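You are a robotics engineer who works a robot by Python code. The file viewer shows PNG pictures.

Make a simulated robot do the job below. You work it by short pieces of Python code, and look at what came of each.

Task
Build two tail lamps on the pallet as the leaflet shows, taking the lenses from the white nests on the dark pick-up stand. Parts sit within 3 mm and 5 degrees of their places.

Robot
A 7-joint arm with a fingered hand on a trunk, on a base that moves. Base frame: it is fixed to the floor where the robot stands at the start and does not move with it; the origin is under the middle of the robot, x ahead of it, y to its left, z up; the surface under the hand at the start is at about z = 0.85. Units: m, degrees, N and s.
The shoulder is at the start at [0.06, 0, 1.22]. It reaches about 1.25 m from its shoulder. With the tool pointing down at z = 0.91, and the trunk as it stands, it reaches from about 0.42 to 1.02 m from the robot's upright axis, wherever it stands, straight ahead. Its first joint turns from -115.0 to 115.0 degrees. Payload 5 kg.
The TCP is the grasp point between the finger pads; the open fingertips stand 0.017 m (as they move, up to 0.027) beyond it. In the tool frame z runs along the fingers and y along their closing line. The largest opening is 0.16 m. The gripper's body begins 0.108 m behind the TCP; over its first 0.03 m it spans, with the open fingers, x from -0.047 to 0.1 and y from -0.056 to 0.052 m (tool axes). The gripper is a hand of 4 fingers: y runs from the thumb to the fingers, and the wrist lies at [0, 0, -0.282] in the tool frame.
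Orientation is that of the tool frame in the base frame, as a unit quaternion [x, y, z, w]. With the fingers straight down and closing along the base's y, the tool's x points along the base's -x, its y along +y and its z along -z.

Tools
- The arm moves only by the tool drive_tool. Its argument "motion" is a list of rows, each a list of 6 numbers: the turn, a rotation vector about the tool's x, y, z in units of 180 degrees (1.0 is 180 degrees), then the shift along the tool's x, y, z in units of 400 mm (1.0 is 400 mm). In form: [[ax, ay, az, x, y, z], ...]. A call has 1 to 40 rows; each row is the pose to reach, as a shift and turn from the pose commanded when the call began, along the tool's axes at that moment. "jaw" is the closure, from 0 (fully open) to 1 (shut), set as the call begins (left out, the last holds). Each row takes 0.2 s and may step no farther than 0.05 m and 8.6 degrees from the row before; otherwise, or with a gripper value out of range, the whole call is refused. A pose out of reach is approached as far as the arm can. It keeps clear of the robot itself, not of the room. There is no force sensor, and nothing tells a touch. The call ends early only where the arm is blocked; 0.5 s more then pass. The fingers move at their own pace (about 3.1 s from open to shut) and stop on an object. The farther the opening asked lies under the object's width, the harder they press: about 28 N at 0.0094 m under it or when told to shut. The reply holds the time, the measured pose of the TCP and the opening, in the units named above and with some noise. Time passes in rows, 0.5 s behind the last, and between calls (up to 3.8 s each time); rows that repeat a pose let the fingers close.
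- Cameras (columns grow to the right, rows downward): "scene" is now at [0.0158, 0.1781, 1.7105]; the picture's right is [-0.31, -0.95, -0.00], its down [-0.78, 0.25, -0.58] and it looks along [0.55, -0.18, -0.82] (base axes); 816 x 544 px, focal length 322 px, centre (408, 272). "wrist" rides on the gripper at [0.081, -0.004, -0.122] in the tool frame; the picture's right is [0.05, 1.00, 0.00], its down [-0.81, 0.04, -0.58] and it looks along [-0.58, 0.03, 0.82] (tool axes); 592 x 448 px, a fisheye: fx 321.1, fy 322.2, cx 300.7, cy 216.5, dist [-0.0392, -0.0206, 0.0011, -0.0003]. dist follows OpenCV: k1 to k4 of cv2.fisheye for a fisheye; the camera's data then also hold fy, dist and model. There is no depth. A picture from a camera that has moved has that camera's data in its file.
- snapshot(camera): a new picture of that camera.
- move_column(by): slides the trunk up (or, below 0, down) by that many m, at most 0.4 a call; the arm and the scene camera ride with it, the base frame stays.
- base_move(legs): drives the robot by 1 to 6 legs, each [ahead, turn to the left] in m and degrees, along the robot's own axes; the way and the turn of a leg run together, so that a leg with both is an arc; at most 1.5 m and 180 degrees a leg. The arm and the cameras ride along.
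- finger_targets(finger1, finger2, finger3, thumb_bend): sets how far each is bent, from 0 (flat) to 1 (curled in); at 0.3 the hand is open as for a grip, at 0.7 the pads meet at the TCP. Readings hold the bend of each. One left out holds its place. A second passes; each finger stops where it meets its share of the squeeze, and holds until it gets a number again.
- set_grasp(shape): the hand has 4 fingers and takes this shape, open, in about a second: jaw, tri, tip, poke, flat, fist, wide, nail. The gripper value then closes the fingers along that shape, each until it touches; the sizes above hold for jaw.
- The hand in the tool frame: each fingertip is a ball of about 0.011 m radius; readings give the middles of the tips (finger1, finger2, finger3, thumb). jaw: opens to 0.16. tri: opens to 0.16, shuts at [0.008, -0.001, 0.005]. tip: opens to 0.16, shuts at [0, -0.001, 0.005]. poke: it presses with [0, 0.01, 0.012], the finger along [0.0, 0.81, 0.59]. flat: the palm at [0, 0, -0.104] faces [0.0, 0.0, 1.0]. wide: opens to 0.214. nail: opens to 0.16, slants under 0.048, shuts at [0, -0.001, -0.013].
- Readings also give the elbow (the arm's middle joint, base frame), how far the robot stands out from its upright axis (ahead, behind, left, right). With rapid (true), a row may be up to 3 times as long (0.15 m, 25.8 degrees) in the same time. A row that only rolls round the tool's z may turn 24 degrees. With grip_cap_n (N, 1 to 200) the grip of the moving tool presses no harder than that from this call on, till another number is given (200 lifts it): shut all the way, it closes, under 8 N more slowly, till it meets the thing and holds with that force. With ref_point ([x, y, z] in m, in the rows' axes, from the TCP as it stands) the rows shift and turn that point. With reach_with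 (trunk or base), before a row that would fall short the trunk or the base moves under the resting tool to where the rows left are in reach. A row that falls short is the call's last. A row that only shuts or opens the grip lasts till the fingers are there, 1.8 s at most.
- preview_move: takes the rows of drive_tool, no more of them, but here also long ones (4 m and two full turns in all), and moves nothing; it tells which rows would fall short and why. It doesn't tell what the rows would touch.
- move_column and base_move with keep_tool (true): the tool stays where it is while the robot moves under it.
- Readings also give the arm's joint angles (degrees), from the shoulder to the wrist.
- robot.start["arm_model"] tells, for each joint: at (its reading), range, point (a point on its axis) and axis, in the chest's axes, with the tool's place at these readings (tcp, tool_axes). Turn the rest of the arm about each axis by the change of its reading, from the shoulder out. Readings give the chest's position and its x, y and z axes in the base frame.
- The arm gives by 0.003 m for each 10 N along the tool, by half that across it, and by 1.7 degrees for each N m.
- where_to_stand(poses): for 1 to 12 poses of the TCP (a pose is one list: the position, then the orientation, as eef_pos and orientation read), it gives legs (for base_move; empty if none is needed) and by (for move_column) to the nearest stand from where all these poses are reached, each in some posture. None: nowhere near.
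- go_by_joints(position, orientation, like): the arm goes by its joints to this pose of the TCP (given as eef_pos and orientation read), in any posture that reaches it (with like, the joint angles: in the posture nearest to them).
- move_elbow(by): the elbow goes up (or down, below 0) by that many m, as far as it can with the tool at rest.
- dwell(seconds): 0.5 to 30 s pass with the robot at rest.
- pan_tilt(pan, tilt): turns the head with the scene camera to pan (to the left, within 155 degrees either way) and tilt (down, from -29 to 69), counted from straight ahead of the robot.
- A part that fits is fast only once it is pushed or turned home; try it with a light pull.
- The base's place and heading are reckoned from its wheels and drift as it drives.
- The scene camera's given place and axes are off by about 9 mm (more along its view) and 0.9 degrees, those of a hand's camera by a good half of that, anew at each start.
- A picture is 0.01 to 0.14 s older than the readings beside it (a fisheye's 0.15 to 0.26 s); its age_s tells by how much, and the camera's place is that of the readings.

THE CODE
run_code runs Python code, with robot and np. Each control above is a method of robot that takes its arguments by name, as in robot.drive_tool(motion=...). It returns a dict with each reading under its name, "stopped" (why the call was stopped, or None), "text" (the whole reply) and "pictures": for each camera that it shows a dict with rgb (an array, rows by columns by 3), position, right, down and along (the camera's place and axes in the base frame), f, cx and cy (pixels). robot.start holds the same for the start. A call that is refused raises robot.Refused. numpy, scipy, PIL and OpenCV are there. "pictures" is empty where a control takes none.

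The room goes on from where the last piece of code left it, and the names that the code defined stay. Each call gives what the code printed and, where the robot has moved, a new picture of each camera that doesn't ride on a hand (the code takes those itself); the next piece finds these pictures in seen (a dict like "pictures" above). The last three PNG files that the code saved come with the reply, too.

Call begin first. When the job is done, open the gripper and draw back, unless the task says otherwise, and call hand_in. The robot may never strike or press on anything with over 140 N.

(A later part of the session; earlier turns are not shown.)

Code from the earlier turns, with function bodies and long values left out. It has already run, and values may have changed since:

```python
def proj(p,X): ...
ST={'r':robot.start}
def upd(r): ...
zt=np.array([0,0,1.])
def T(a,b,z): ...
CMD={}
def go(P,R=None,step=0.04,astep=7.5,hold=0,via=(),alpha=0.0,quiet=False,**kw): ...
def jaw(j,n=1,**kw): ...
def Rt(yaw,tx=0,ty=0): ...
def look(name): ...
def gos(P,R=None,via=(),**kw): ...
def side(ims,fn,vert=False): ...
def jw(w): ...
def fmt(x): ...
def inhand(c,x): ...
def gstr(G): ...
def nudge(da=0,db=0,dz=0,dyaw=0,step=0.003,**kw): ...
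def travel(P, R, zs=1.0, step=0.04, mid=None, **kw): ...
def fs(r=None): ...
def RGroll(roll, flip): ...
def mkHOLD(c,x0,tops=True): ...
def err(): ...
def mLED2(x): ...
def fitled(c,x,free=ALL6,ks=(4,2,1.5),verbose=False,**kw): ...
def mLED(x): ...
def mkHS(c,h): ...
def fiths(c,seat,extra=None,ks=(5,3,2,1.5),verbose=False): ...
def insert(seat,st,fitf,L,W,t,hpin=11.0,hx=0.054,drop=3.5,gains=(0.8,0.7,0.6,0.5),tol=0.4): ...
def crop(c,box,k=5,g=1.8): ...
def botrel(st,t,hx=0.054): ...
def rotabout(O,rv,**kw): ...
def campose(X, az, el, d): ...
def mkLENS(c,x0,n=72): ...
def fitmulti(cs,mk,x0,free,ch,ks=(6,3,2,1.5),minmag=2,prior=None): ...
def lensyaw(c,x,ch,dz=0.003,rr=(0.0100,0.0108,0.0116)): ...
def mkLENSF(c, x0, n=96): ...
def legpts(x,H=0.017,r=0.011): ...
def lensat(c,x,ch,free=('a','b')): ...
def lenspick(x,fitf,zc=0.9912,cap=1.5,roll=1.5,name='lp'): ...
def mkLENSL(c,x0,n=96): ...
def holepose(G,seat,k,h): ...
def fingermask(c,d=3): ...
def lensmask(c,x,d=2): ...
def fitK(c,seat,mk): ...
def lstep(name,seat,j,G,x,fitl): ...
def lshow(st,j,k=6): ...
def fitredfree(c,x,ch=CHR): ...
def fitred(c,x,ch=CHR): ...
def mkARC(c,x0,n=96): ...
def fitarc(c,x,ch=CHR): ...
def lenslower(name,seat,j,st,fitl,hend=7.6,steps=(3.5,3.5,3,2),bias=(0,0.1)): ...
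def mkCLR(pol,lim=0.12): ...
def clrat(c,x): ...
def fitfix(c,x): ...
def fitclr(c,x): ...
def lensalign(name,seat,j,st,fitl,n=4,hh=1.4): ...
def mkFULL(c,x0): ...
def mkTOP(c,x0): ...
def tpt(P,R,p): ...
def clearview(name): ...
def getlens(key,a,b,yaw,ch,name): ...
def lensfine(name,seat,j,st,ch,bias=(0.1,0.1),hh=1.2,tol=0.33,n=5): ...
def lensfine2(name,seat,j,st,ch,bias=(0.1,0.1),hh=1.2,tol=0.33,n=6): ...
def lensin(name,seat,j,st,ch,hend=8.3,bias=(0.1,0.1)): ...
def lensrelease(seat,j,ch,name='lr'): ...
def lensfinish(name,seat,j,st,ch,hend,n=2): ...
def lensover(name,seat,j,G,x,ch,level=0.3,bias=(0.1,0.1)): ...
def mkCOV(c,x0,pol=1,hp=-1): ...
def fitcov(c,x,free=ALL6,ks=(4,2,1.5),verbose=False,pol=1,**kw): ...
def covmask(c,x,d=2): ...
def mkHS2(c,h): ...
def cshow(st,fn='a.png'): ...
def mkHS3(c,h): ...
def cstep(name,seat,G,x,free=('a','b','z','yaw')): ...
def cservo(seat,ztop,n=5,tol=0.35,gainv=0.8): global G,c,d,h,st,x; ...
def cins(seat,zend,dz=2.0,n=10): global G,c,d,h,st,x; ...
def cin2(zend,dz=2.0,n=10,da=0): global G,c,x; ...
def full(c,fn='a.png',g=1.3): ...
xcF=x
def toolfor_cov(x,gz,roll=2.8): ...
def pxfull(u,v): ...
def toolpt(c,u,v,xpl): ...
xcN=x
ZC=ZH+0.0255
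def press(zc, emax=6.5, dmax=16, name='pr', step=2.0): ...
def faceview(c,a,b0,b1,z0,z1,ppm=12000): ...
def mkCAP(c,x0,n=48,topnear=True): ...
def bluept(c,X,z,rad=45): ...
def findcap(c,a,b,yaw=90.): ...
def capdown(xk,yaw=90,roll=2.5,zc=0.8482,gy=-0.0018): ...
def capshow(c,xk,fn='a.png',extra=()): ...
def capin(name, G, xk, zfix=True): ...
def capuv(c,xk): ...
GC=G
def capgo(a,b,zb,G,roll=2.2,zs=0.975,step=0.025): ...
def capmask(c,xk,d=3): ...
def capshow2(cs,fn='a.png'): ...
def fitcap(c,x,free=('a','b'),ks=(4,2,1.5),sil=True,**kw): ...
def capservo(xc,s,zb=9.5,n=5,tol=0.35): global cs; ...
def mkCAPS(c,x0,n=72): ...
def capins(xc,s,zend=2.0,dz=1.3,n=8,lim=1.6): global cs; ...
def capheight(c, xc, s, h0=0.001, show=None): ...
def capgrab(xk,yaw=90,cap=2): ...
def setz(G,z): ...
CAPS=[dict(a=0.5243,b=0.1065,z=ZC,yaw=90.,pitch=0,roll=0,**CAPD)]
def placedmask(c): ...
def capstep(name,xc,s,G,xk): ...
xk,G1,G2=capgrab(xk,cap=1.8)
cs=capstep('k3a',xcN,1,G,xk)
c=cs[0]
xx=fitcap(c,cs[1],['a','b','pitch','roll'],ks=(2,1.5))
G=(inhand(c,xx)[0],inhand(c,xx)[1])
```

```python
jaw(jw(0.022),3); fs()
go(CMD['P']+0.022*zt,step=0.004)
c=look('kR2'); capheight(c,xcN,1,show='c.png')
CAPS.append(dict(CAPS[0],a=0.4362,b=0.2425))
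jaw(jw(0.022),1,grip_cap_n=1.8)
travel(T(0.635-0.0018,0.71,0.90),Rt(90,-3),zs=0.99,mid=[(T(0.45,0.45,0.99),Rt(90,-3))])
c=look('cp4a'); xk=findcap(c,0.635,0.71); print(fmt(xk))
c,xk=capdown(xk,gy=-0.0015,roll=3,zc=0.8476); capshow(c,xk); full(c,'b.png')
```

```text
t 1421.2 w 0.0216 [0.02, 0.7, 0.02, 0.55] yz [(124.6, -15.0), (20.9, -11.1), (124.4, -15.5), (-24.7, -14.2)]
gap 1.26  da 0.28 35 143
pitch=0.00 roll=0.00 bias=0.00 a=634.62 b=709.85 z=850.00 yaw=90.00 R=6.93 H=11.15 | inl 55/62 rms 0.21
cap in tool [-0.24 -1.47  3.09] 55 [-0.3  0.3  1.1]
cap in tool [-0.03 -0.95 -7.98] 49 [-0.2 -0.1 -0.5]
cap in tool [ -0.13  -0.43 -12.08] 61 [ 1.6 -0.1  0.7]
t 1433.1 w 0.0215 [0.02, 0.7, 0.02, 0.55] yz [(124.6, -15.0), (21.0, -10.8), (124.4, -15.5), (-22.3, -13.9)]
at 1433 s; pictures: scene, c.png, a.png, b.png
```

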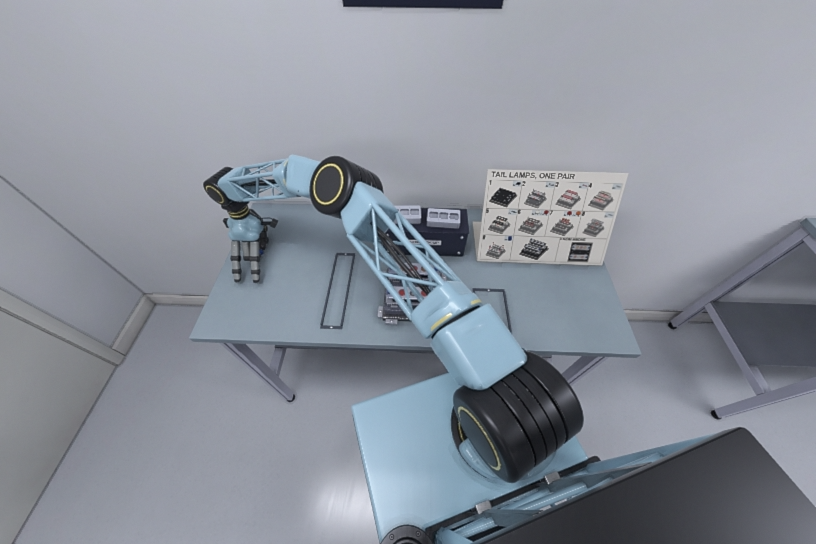

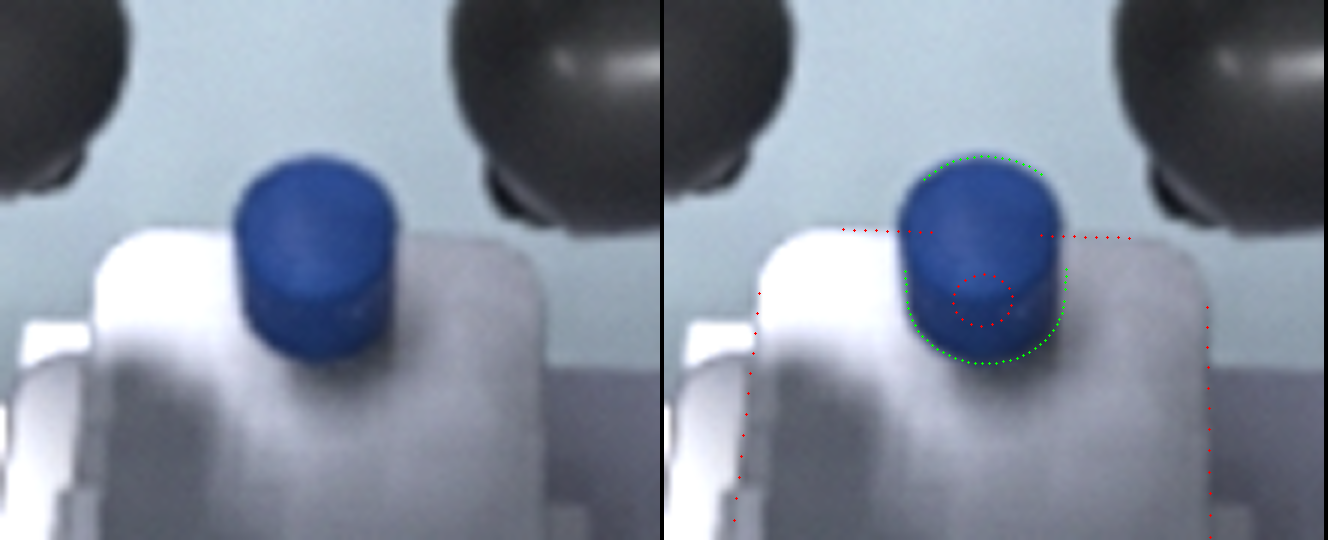

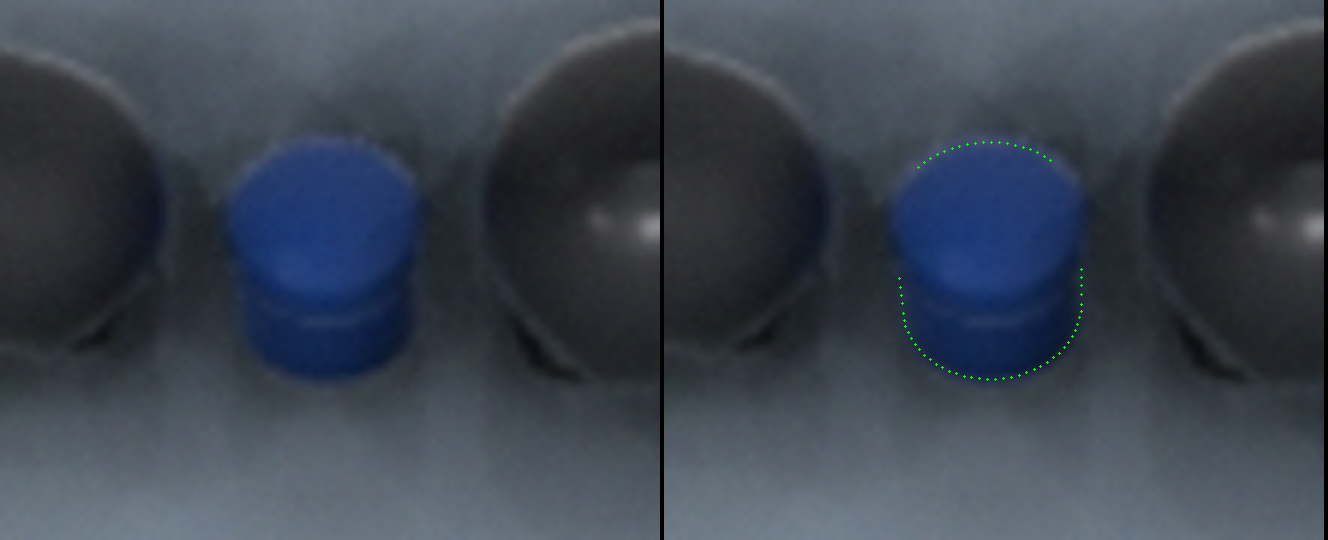

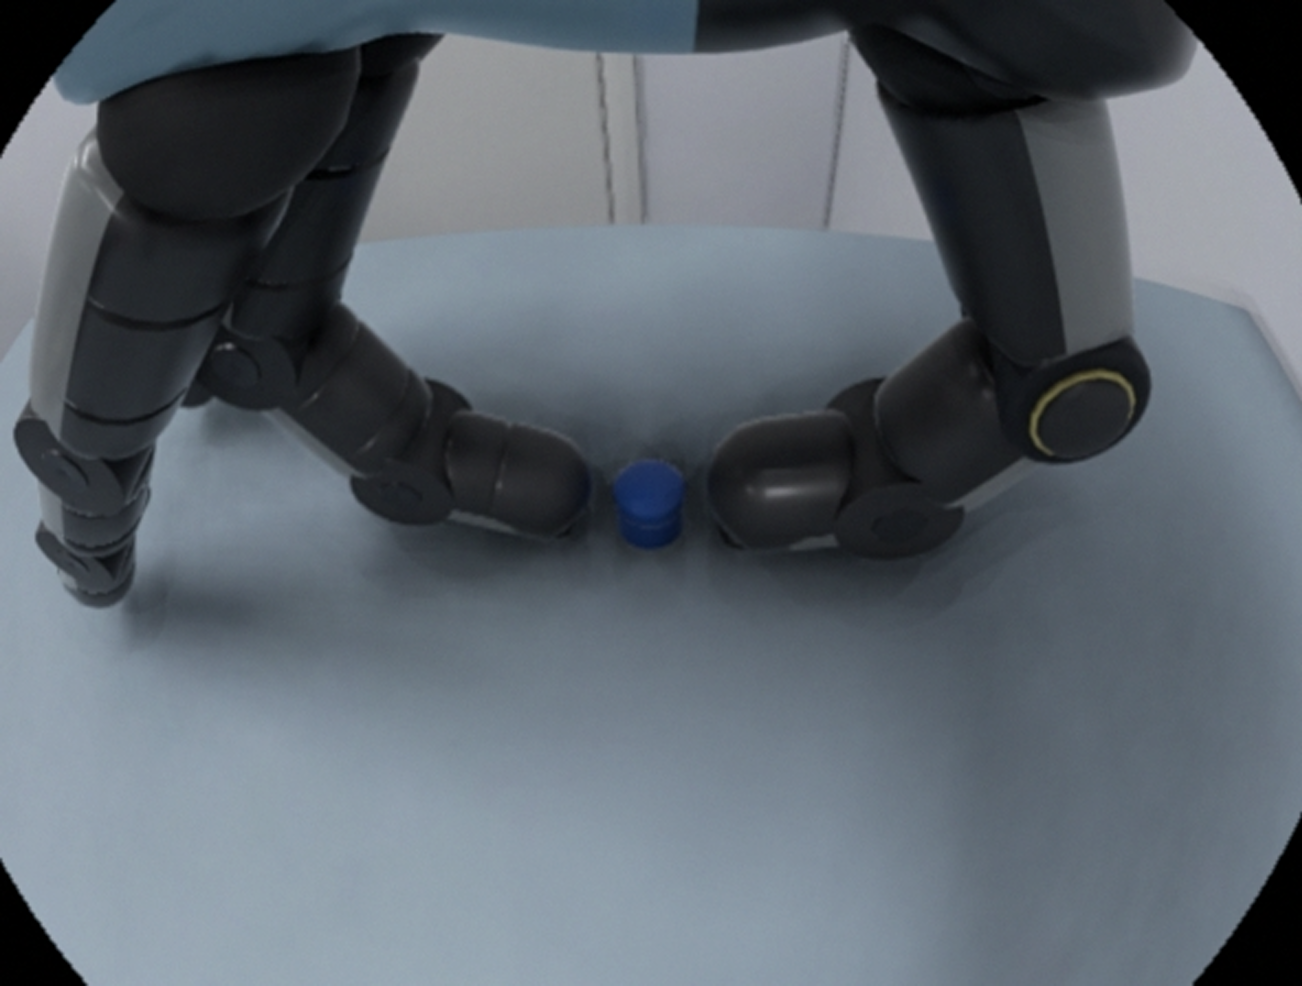

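```python
nudge(-0.8,0,-0.8)
xk,G1,G2=capgrab(xk,cap=1.8)
```

```text
open inhand [-0.19 -0.88 -1.08] ypr [ 0.17 -0.02 -2.5 ] [295.97 211.11 296.67 225.46] [ 1.9 -0.3  1.6]
t 1435.7 w 0.0117 [0.07, 0.73, 0.08, 0.57] yz [(118.7, -9.3), (14.7, -12.1), (117.1, -8.4), (-20.8, -14.9)]
shut inhand [-0.35 -2.22 -0.63] ypr [-0.14  5.28 -4.15] [293.1  210.7  294.23 226.82] 44
up inhand [ 0.29 -1.52 -0.59] ypr [-0.18  5.95  1.11] [294.66 209.59 293.54 225.82] 57
t 1437.6 w 0.0111 [0.08, 0.73, 0.09, 0.57] yz [(115.8, -7.9), (13.8, -11.8), (117.1, -8.4), (-20.5, -14.2)]
at 1438 s; pictures: scene, a.png
```

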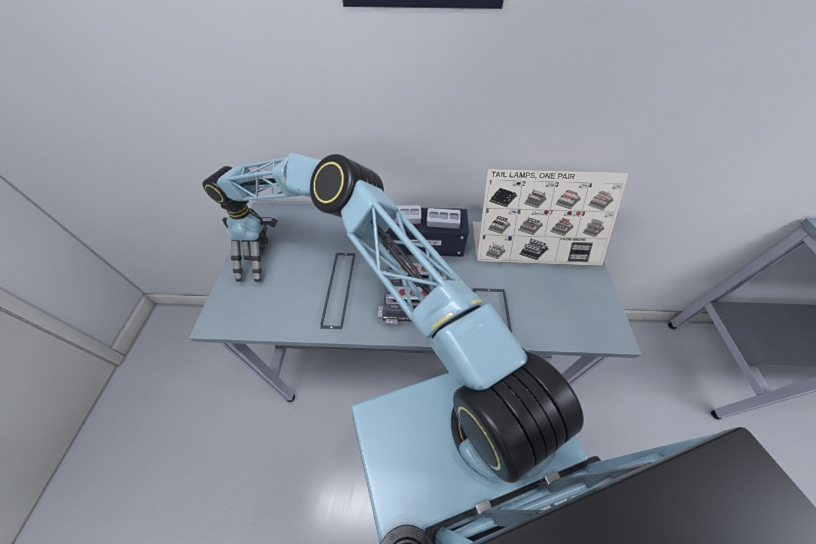

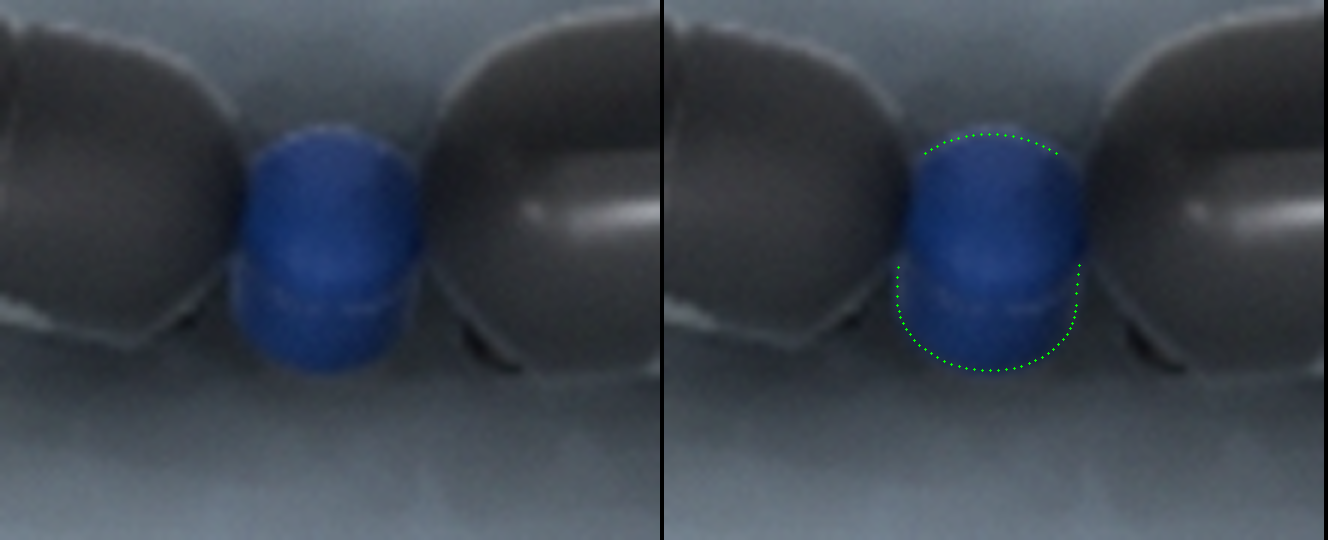

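```python
G=setz(G2,-0.0014); G=(G[0],RGroll(0,False) if False else GC[1]); print(gstr(G))
P0=CMD['P'].copy(); go(np.array([P0[0],P0[1],0.99]),step=0.025); gos(T(0.45,0.45,0.99),step=0.025)
capgo(0.4362,0.1065,ZC+0.022,G,zs=0.99)
cs=capstep('k4a',xcN,-1,G,xk); capshow2(cs,'b.png')
capservo(xcN,-1,zb=9.3,tol=0.5,n=4); capshow2(cs)
```

```text
inhand [ 0.82 -1.52 -1.4 ] ypr [ 0.19 -1.47  0.25]
cap-stud [2.000e-02 1.900e-01 2.242e+01] tilt -1.3 2.4 [-0.3  -1.66 -1.41] [294.28 211.61 293.67 225.45] 50 173 w 0.011 [ 0.5 -1.3  1.1]
cap-stud [0.71 0.49 8.12] tilt -1.3 2.5 [ 0.08 -1.71 -1.41] [294.21 210.93 293.59 224.74] 43 172 w 0.011 [-0.8 -2.2 -0.1]
cap-stud [0.74 0.58 9.02] tilt -1.4 2.5 [-0.01 -1.7  -1.41] [294.21 211.08 293.6  224.9 ] 41 169 w 0.011 [ 1.  -1.   0.6]
cap-stud [-0.13 -0.59  9.03] tilt -1.2 2.5 [ 0.01 -1.72 -1.41] [294.18 211.06 293.56 224.88] 47 169 w 0.011 [0.  0.5 0.2]
cap-stud [-0.07 -0.47  8.96] tilt -1.2 2.5 [-0.   -1.72 -1.41] [294.17 211.08 293.55 224.9 ] 45 167 w 0.011 [-0.1  0.   0.2]
at 1451 s; pictures: scene, b.png, a.png
```

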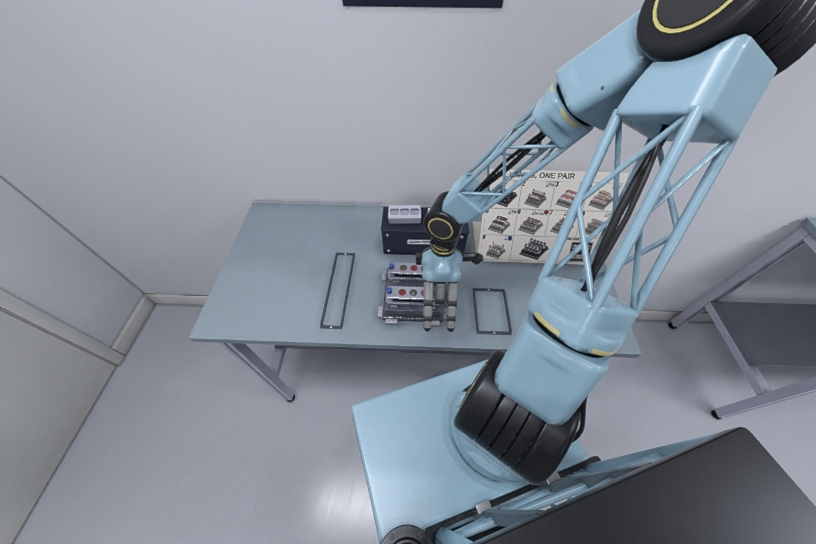

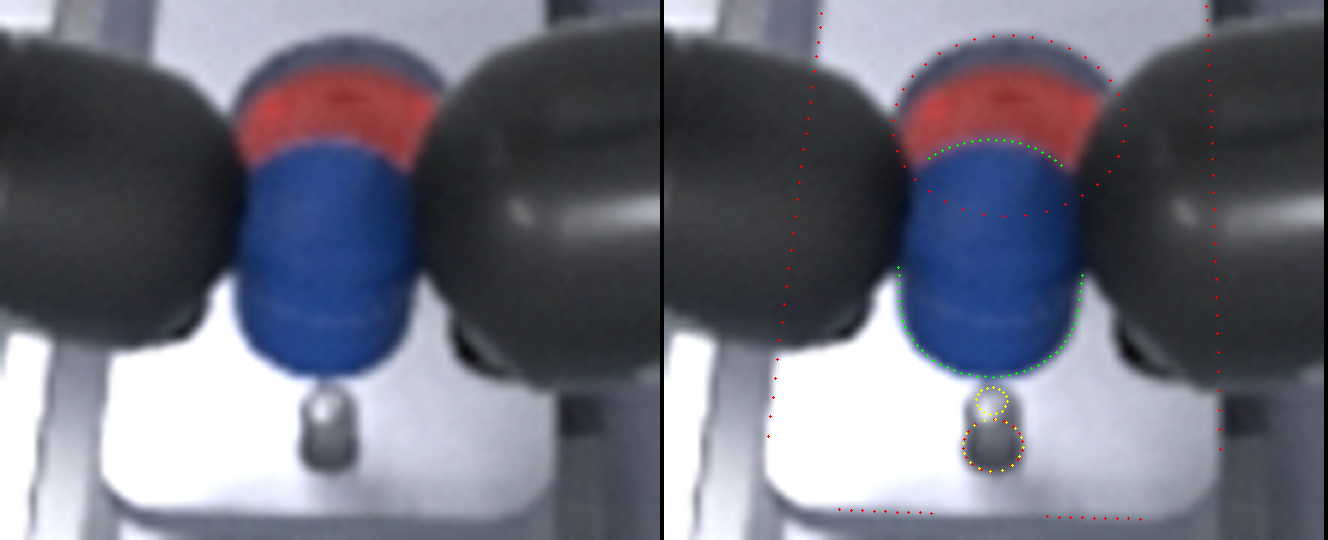

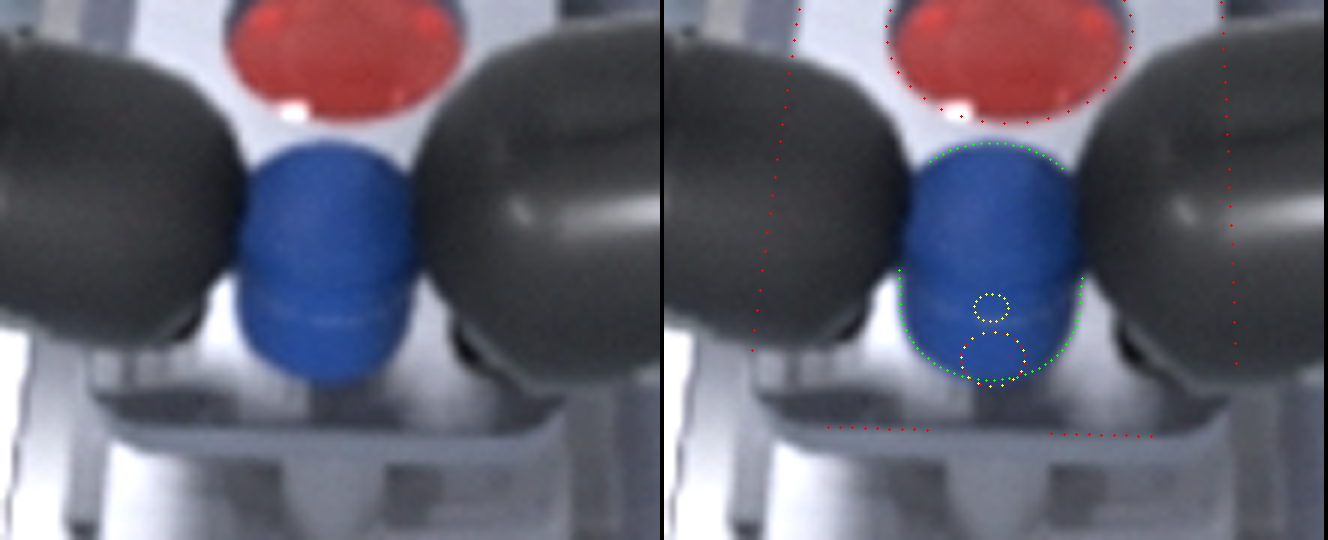

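```python
capins(xcN,-1); capshow2(cs)
```

```text
cap-stud [-0.09 -0.6   7.99] tilt -1.3 2.5 [ 0.1  -1.67 -1.41] [294.3  210.9  293.69 224.71] 50 162 w 0.011 [-0.4 -2.3  0.7]
cap-stud [-1.25  1.2   6.45] tilt -1.2 2.5 [ 0.08 -1.57 -1.41] [294.51 210.94 293.91 224.75] 48 157 w 0.011 [ 0.3 -1.6  0.7]
cap-stud [-0.59 -0.11  5.03] tilt -1.3 2.6 [ 0.1  -1.58 -1.41] [294.49 210.9  293.89 224.72] 50 171 w 0.011 [-0.6 -1.4 -0. ]
cap-stud [0.41 0.53 3.69] tilt -1.3 2.5 [-0.28 -1.5  -1.4 ] [294.62 211.59 294.03 225.43] 54 175 w 0.011 [-0.1 -1.4  0.5]
cap-stud [-0.15  0.94  2.09] tilt -1.3 2.5 [-0.87 -1.45 -1.4 ] [294.67 212.65 294.08 226.52] 50 184 w 0.0111 [-1.1 -1.2  0.6]
moved
at 1457 s; pictures: scene, a.png
```

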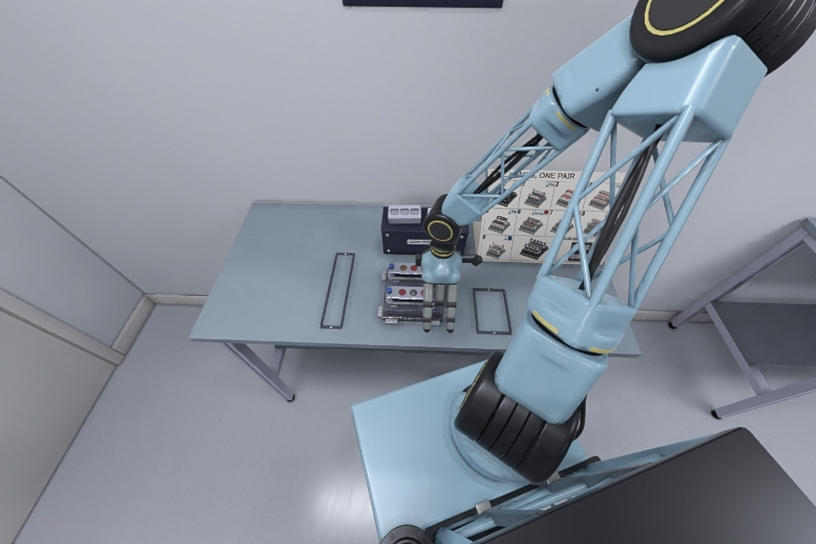

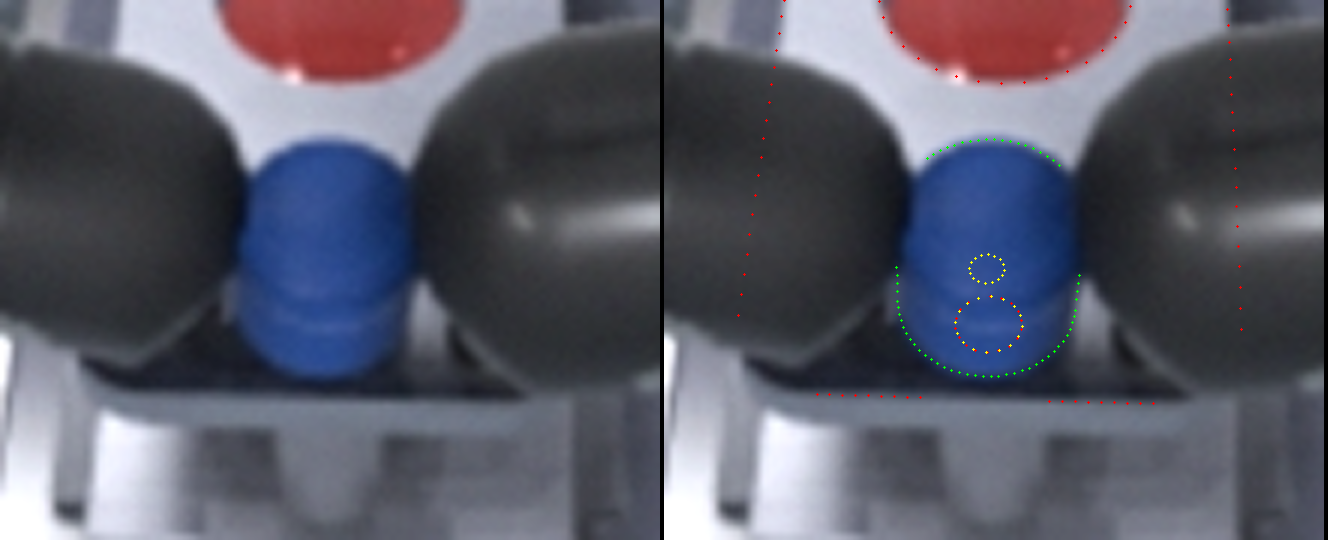

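```python
jaw(jw(0.022),3); fs()
c=look('kR'); capheight(c,xcN,-1,h0=0.002,show='a.png')
go(CMD['P']+0.022*zt,step=0.004)
c=look('kR4'); capheight(c,xcN,-1,h0=0.002,show='b.png')
CAPS.append(dict(CAPS[0],a=0.4362,b=0.1065))
```

```text
t 1458.4 w 0.0216 [0.02, 0.7, 0.02, 0.55] yz [(123.9, -15.2), (21.3, -10.5), (123.8, -15.4), (-23.8, -14.1)]
gap 1.09  da 0.38 35 199
gap 1.22  da 0.50 39 186
at 1461 s; pictures: scene, a.png, b.png
```

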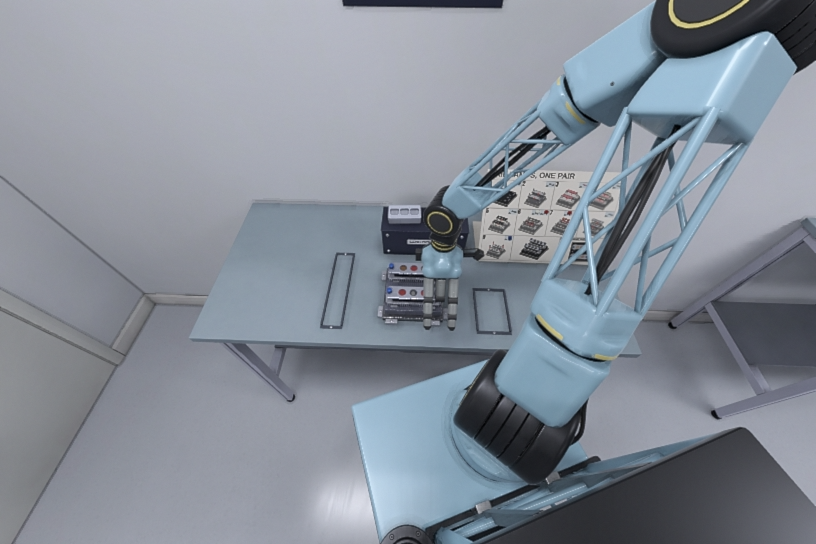

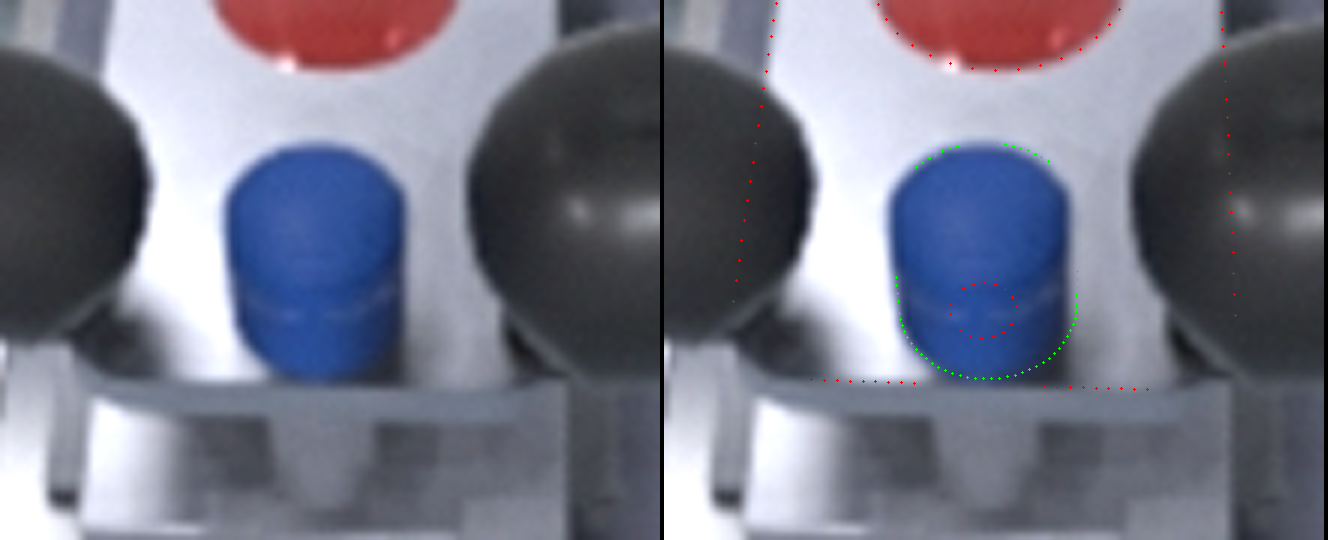

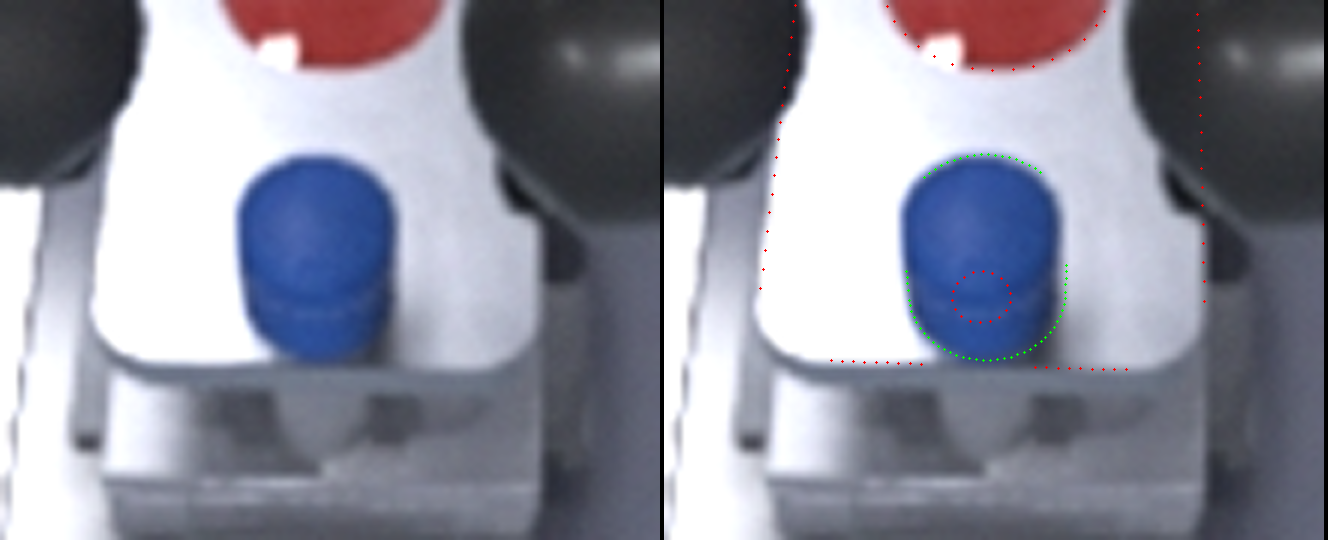

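```python
go(CMD['P']*[1,1,0]+[0,0,1.02],step=0.02)
gos(T(0.47,0.1065,1.02),Rt(0,-2))
upd(robot.set_grasp(shape='jaw')); jaw(jw(0.002),3,grip_cap_n=30); fs(); print(ST['r']['fingertips'])
ZK=ZC+0.0112+0.0172
def overcap(k,h=0.008):
    f=np.array(ST['r']['fingertips']); R=Rt(0,-2); g=np.array([0,(f[1,1]+f[3,1])/2+0.0007,0.017])
    P=T(k['a'],k['b'],0)-R.apply(g); P[2]=ZK+h; travel(P,R,zs=0.99,step=0.025)
overcap(CAPS[0]); c=look('pk0'); fs(); print(err()); full(c)
```

```text
t 1471.8 w 0.0063 [0.68, 0.7, 0.7, 0.66] yz [(14.9, 6.7), (9.1, 6.1), (8.7, 6.3), (-21.0, 4.6)]
[[0.0293, 0.0149, 0.0067], [0.0001, 0.0091, 0.0061], [-0.0297, 0.0087, 0.0063], [0.0004, -0.021, 0.0046]]
t 1473.8 w 0.0001 [0.76, 0.7, 0.76, 0.72] yz [(-4.9, 0.7), (11.2, 7.2), (-4.5, 0.4), (-6.3, 1.6)]
[-0.  -1.8  0.9]
at 1474 s; pictures: scene, a.png
```

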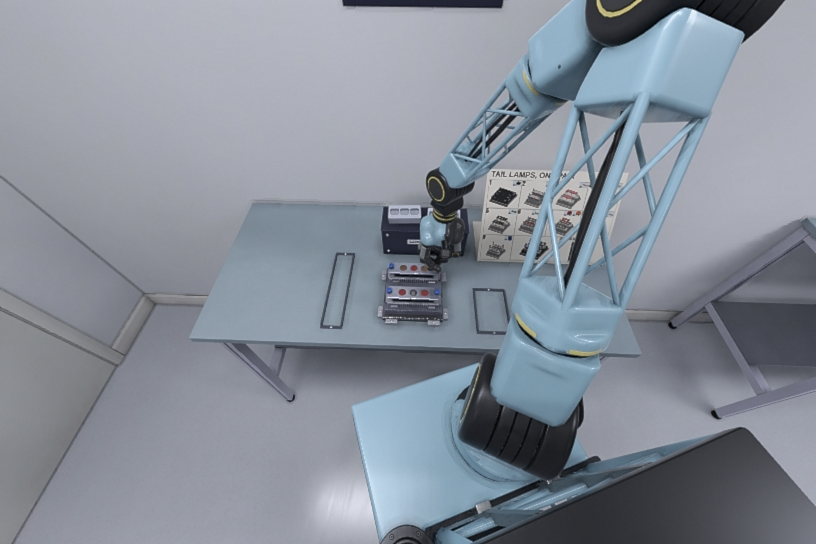

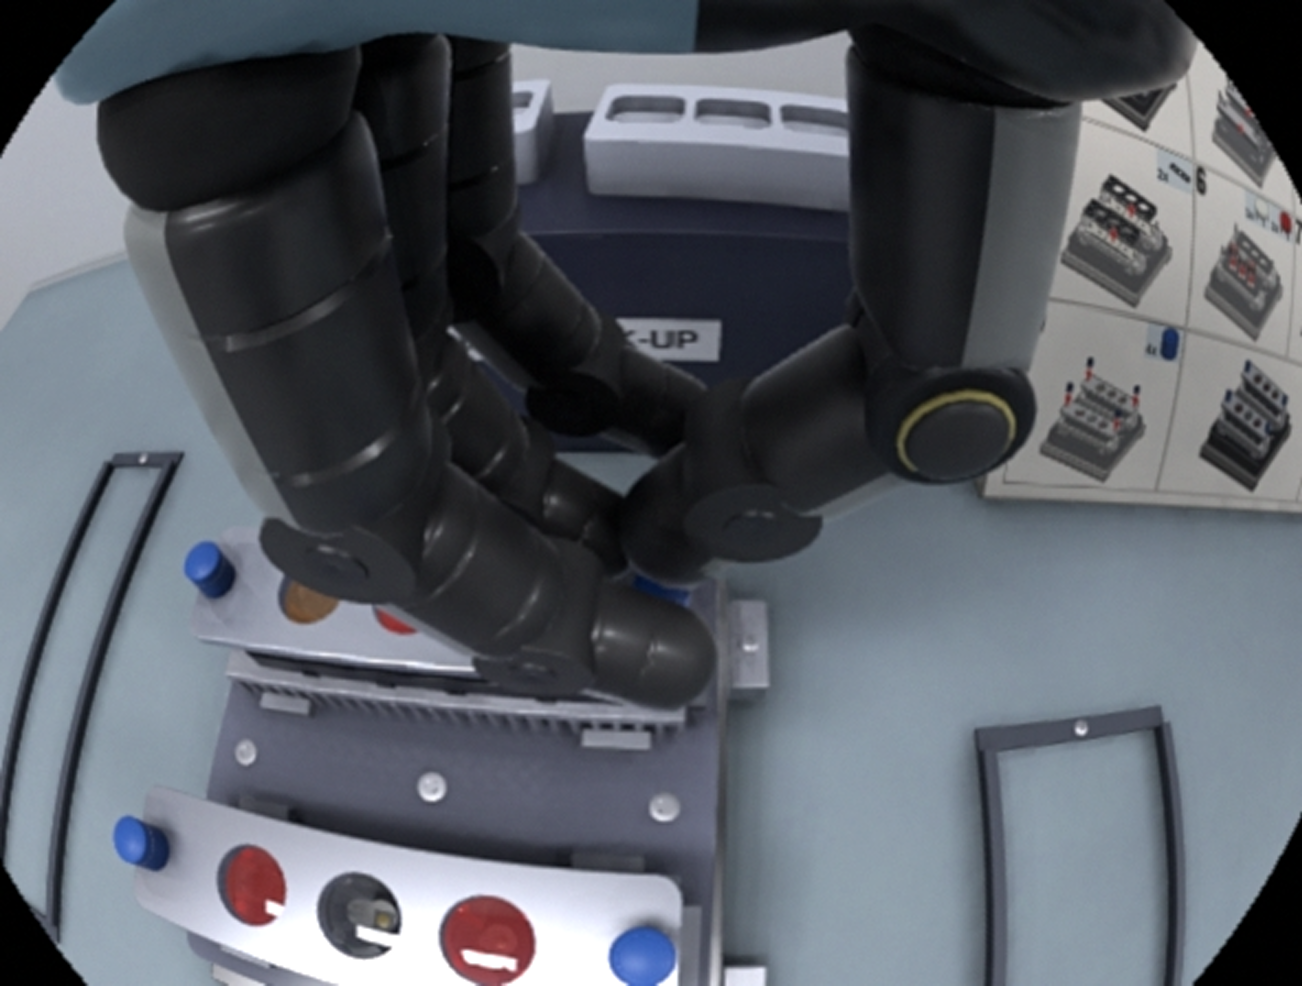

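```python
nudge(0,0,6)
jaw(jw(0.010),6,grip_cap_n=30); upd(robot.dwell(seconds=1.0)); fs(); print(ST['r']['fingertips'])
ZK=ZC+0.0122+0.0168
def overcap(k,h=0.008):
    f=np.array(ST['r']['fingertips']); R=Rt(0,-2); g=np.array([0,f[1,1],f[1,2]])
    P=T(k['a'],k['b'],0)-R.apply(g); P[2]=ZK+h
    if np.linalg.norm((P-CMD['P'])[:2])>0.03: travel(P,R,zs=0.99,step=0.025)
    else: go(P,R,step=0.005)
    e=np.array(err())/1000; go(CMD['P']-0.6*T(e[0],e[1],0))
overcap(CAPS[0]); c=look('pk0'); fs(); print(err())
cp=press(ZK,emax=7.0,dmax=14,step=1.5); full(cp)
go(CMD['P']*[1,1,0]+[0,0,ZK+0.012],step=0.004)
```

```text
t 1479.8 w 0.01 [0.68, 0.68, 0.68, 0.68] yz [(14.3, 5.9), (14.9, 5.8), (14.9, 6.0), (-16.9, 3.3)]
[[0.0298, 0.0143, 0.0059], [-0.0005, 0.0149, 0.0058], [-0.03, 0.0149, 0.006], [0.0007, -0.0169, 0.0033]]
t 1482.1 w 0.01 [0.68, 0.68, 0.68, 0.68] yz [(14.3, 5.9), (14.9, 5.8), (14.9, 6.0), (-16.9, 3.3)]
[ 0.8 -0.3 -0.2]
depth 0.5 [-0.1 -1.9  0.4] tcp -0.1 t 1483.5 w 0.01 [0.68, 0.68, 0.68, 0.68] yz [(14.3, 5.9), (14.9, 5.8), (14.9, 6.0), (-16.9, 3.3)]
depth 2.0 [ 0.1 -1.5  1.4] tcp -0.6 t 1484.2 w 0.0101 [0.68, 0.68, 0.68, 0.68] yz [(14.3, 5.9), (14.9, 5.8), (14.9, 6.0), (-16.9, 3.3)]
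depth 3.5 [ 0.2 -1.2  3.2] tcp -0.3 t 1484.9 w 0.0096 [0.68, 0.68, 0.68, 0.68] yz [(14.3, 5.9), (13.6, 6.5), (14.9, 6.0), (-16.9, 3.3)]
depth 5.0 [ 0.7 -1.3  4.5] tcp -0.5 t 1485.6 w 0.0099 [0.68, 0.69, 0.68, 0.68] yz [(14.3, 5.9), (13.6, 4.8), (14.9, 6.0), (-16.9, 3.3)]
!! None err [ 0.0008 -0.0016  0.0059] [ 0.26 -0.39  0.  ]
depth 6.5 [ 0.8 -1.6  5.9] tcp -0.6 t 1486.2 w 0.0099 [0.68, 0.68, 0.68, 0.68] yz [(14.3, 5.9), (13.6, 4.8), (14.9, 6.0), (-16.9, 3.3)]
!! None err [ 0.0007 -0.0015  0.0073] [ 0.26 -0.39  0.  ]
depth 8.0 [ 0.7 -1.5  7.3] tcp -0.7 t 1486.5 w 0.0099 [0.68, 0.69, 0.68, 0.68] yz [(14.3, 5.9), (13.6, 4.8), (14.9, 6.0), (-16.9, 3.3)]
at 1488 s; pictures: scene, a.png
```

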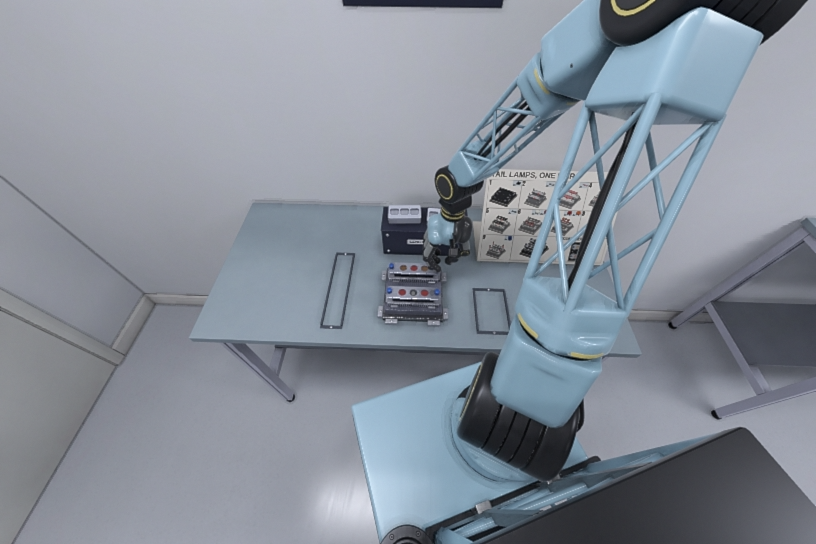

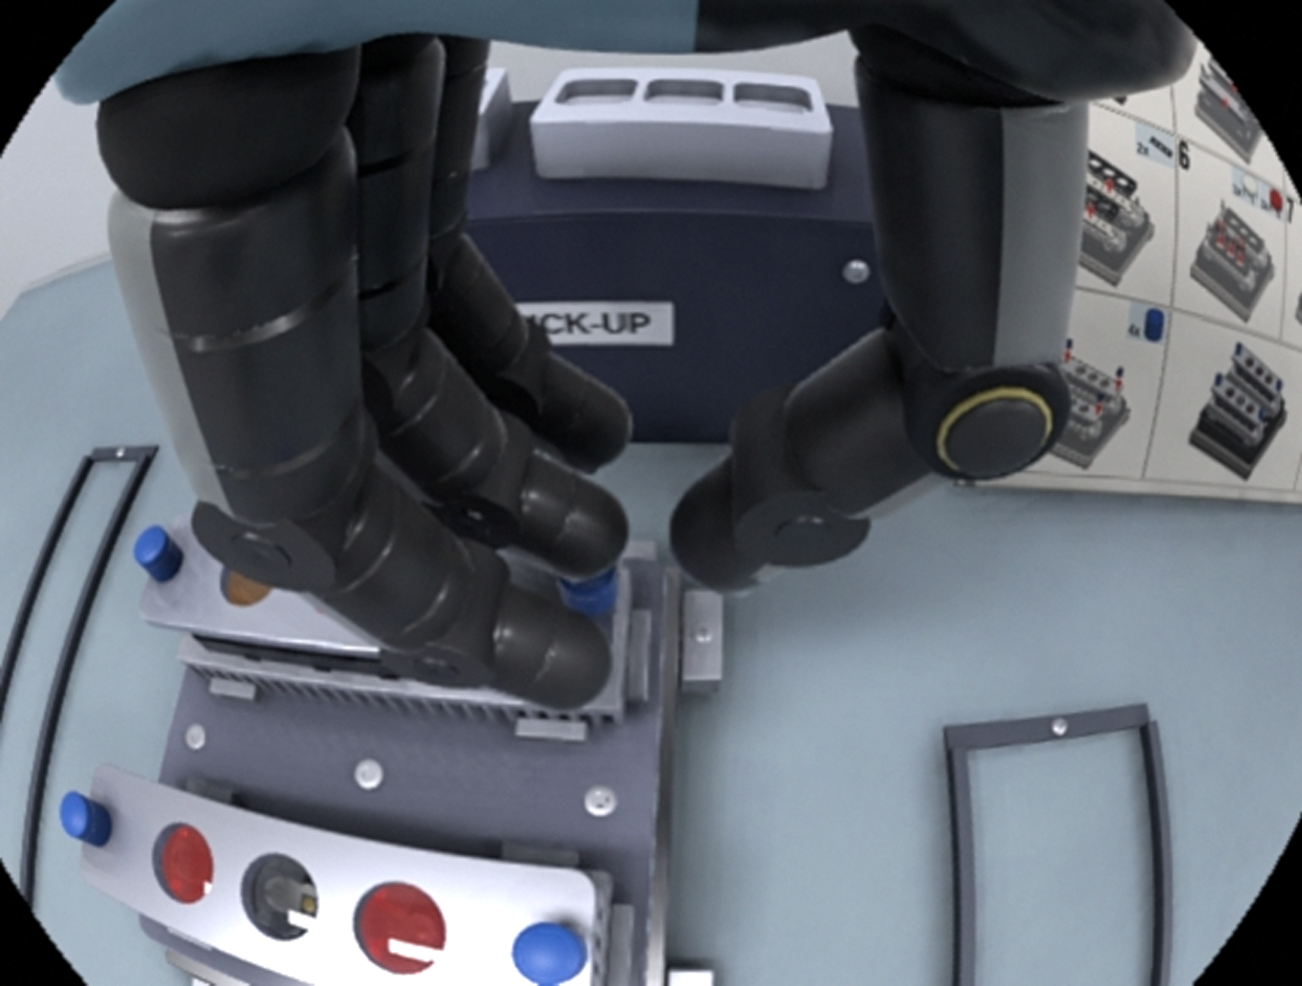

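```python
ims=[]
for k in CAPS[1:]:
    print('cap',k['a'],k['b']); overcap(k)
    cp=press(ZK,emax=7.0,dmax=14,step=1.5)
    u,v=proj(cp,T(k['a'],k['b'],ZC+0.008)).astype(int); ims.append(crop(cp,(u-50,v-50,u+50,v+50),4,1.6))
    go(CMD['P']*[1,1,0]+[0,0,ZK+0.012],step=0.004)
side(ims,'a.png')
```

```text
cap 0.5243 0.2425
depth 0.5 [ 0.8 -0.2  0.7] tcp 0.2 t 1492.2 w 0.0101 [0.68, 0.67, 0.68, 0.68] yz [(14.3, 5.9), (16.8, 6.2), (15.1, 6.2), (-16.9, 3.3)]
depth 2.0 [0.9 0.4 1.9] tcp -0.1 t 1492.6 w 0.01 [0.68, 0.68, 0.68, 0.68] yz [(14.3, 5.9), (15.1, 5.9), (15.1, 6.2), (-16.9, 3.3)]
depth 3.5 [0.8 0.2 4.4] tcp 0.9 t 1492.9 w 0.01 [0.68, 0.68, 0.68, 0.68] yz [(14.3, 5.9), (15.1, 5.9), (15.1, 6.2), (-16.9, 3.3)]
depth 5.0 [0.7 0.9 4.7] tcp -0.3 t 1493.3 w 0.0101 [0.68, 0.68, 0.68, 0.68] yz [(14.3, 5.9), (13.3, 4.4), (15.1, 6.2), (-16.9, 3.3)]
!! None err [0.0007 0.0009 0.0059] [ 0.46 -0.54 -0.  ]
depth 6.5 [0.7 0.9 5.9] tcp -0.6 t 1493.7 w 0.0102 [0.68, 0.69, 0.68, 0.68] yz [(14.3, 5.9), (13.3, 4.4), (15.1, 6.2), (-16.9, 3.3)]
!! None err [0.0012 0.0013 0.0081] [ 0.48 -0.43  0.  ]
depth 8.0 [1.2 1.3 8.1] tcp 0.1 t 1494.3 w 0.0102 [0.68, 0.69, 0.68, 0.68] yz [(14.3, 5.9), (13.3, 4.4), (15.1, 6.2), (-16.9, 3.3)]
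cap 0.4362 0.2425
depth 0.5 [-0.4 -1.1  1.2] tcp 0.7 t 1499.6 w 0.0099 [0.68, 0.67, 0.68, 0.68] yz [(14.3, 5.9), (15.8, 6.2), (15.1, 6.2), (-16.9, 3.3)]
depth 2.0 [-0.1 -1.2  3.1] tcp 1.1 t 1500.1 w 0.0096 [0.68, 0.68, 0.68, 0.68] yz [(14.3, 5.9), (15.8, 6.2), (15.1, 6.2), (-16.9, 3.3)]
depth 3.5 [0.5 0.6 3.4] tcp -0.1 t 1500.6 w 0.01 [0.68, 0.68, 0.68, 0.68] yz [(14.3, 5.9), (14.5, 4.9), (15.1, 6.2), (-16.9, 3.3)]
!! None err [0.0005 0.0004 0.0052] [ 0.53 -0.2   0.01]
depth 5.0 [0.5 0.4 5.2] tcp 0.2 t 1501.1 w 0.01 [0.68, 0.68, 0.68, 0.68] yz [(14.3, 5.9), (14.7, 6.3), (15.1, 6.2), (-16.9, 3.3)]
!! None err [0.0007 0.0009 0.0067] [ 0.53 -0.2   0.12]
depth 6.5 [0.7 0.9 6.7] tcp 0.2 t 1501.5 w 0.01 [0.68, 0.68, 0.68, 0.68] yz [(14.3, 5.9), (14.7, 6.3), (15.1, 6.2), (-16.9, 3.3)]
!! None err [ 0.0001 -0.0004  0.0075] [ 0.6  -0.45  0.11]
depth 8.0 [ 0.1 -0.4  7.5] tcp -0.5 t 1502.2 w 0.01 [0.68, 0.69, 0.68, 0.68] yz [(14.3, 5.9), (14.3, 5.5), (15.1, 6.2), (-16.9, 3.3)]
cap 0.4362 0.1065
depth 0.5 [ 1.1 -2.2  1.9] tcp 1.4 t 1507.5 w 0.0098 [0.68, 0.68, 0.68, 0.68] yz [(14.3, 5.9), (15.0, 6.2), (15.1, 6.2), (-16.9, 3.3)]
depth 2.0 [ 0.5 -0.8  2.2] tcp 0.2 t 1508.2 w 0.0099 [0.68, 0.68, 0.68, 0.68] yz [(14.3, 5.9), (13.6, 5.1), (15.1, 6.2), (-16.9, 3.3)]
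depth 3.5 [ 0.5 -1.2  4.1] tcp 0.6 t 1508.7 w 0.0098 [0.68, 0.68, 0.68, 0.68] yz [(14.3, 5.9), (13.4, 5.9), (15.1, 6.2), (-16.9, 3.3)]
depth 5.0 [ 0.8 -0.7  4.8] tcp -0.2 t 1509.2 w 0.0099 [0.68, 0.68, 0.68, 0.68] yz [(14.3, 5.9), (14.8, 6.2), (15.1, 6.2), (-16.9, 3.3)]
!! None err [ 0.0014 -0.0003  0.0058] [ 0.37 -0.4  -0.11]
depth 6.5 [ 1.4 -0.3  5.8] tcp -0.7 t 1509.7 w 0.0102 [0.68, 0.68, 0.68, 0.68] yz [(14.3, 5.9), (14.8, 5.4), (15.1, 6.2), (-16.9, 3.3)]
!! None err [-0.0013  0.0006  0.0062] [ 0.49 -0.42 -0.11]
depth 8.0 [-1.3  0.6  6.2] tcp -1.8 t 1510.4 w 0.0098 [0.68, 0.69, 0.68, 0.68] yz [(14.3, 5.9), (13.6, 5.4), (15.1, 6.2), (-16.9, 3.3)]
!! None err [0.0008 0.0001 0.0084] [ 0.35 -0.52 -0.  ]
depth 9.5 [0.8 0.1 8.4] tcp -1.1 t 1511.1 w 0.01 [0.68, 0.69, 0.68, 0.68] yz [(14.3, 5.9), (13.6, 5.4), (15.1, 6.2), (-16.9, 3.3)]
at 1513 s; pictures: scene, a.png
```

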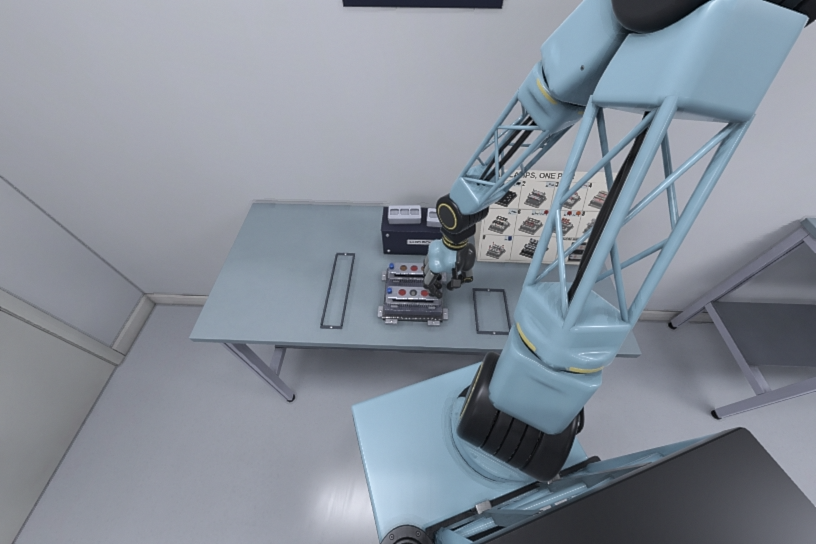

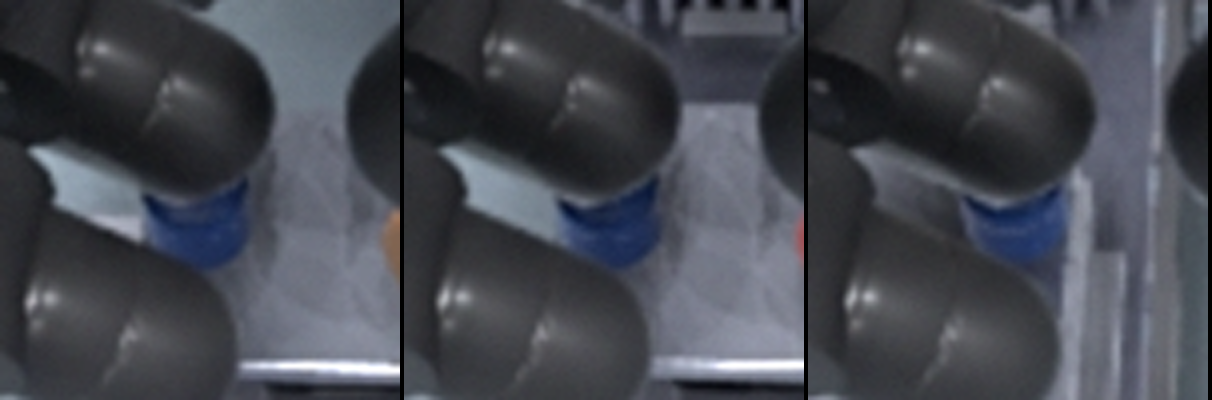

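```python
go(CMD['P']*[1,1,0]+[0,0,1.02],step=0.02)
gos(T(0.47,0.1065,1.02),Rt(90,-2.2))
upd(robot.set_grasp(shape='nail')); jaw(jw(0.024),2,grip_cap_n=1.5)
ims=[]
for i in (0,1,2,3):
    k=CAPS[i]; xc=xcF if k['a']>0.5 else xcN; s=1 if k['b']>0.17 else -1
    capgo(k['a'],k['b'],ZC+0.024,G,zs=0.975)
    c=look(f'kQ{i}'); xx=capheight(c,xc,s,h0=0.0005)
    u,v=proj(c,T(xx['a'],xx['b'],xx['z']+0.005)).astype(int); ims.append(crop(c,(u-28,v-28,u+28,v+32),6,1.4))
side(ims,'a.png')
```

```text
gap -0.12  da 0.03 42 193
gap 0.52  da 0.42 50 146
gap 1.41  da 0.71 39 139
gap 0.67  da 0.46 43 189
at 1530 s; pictures: scene, a.png
```

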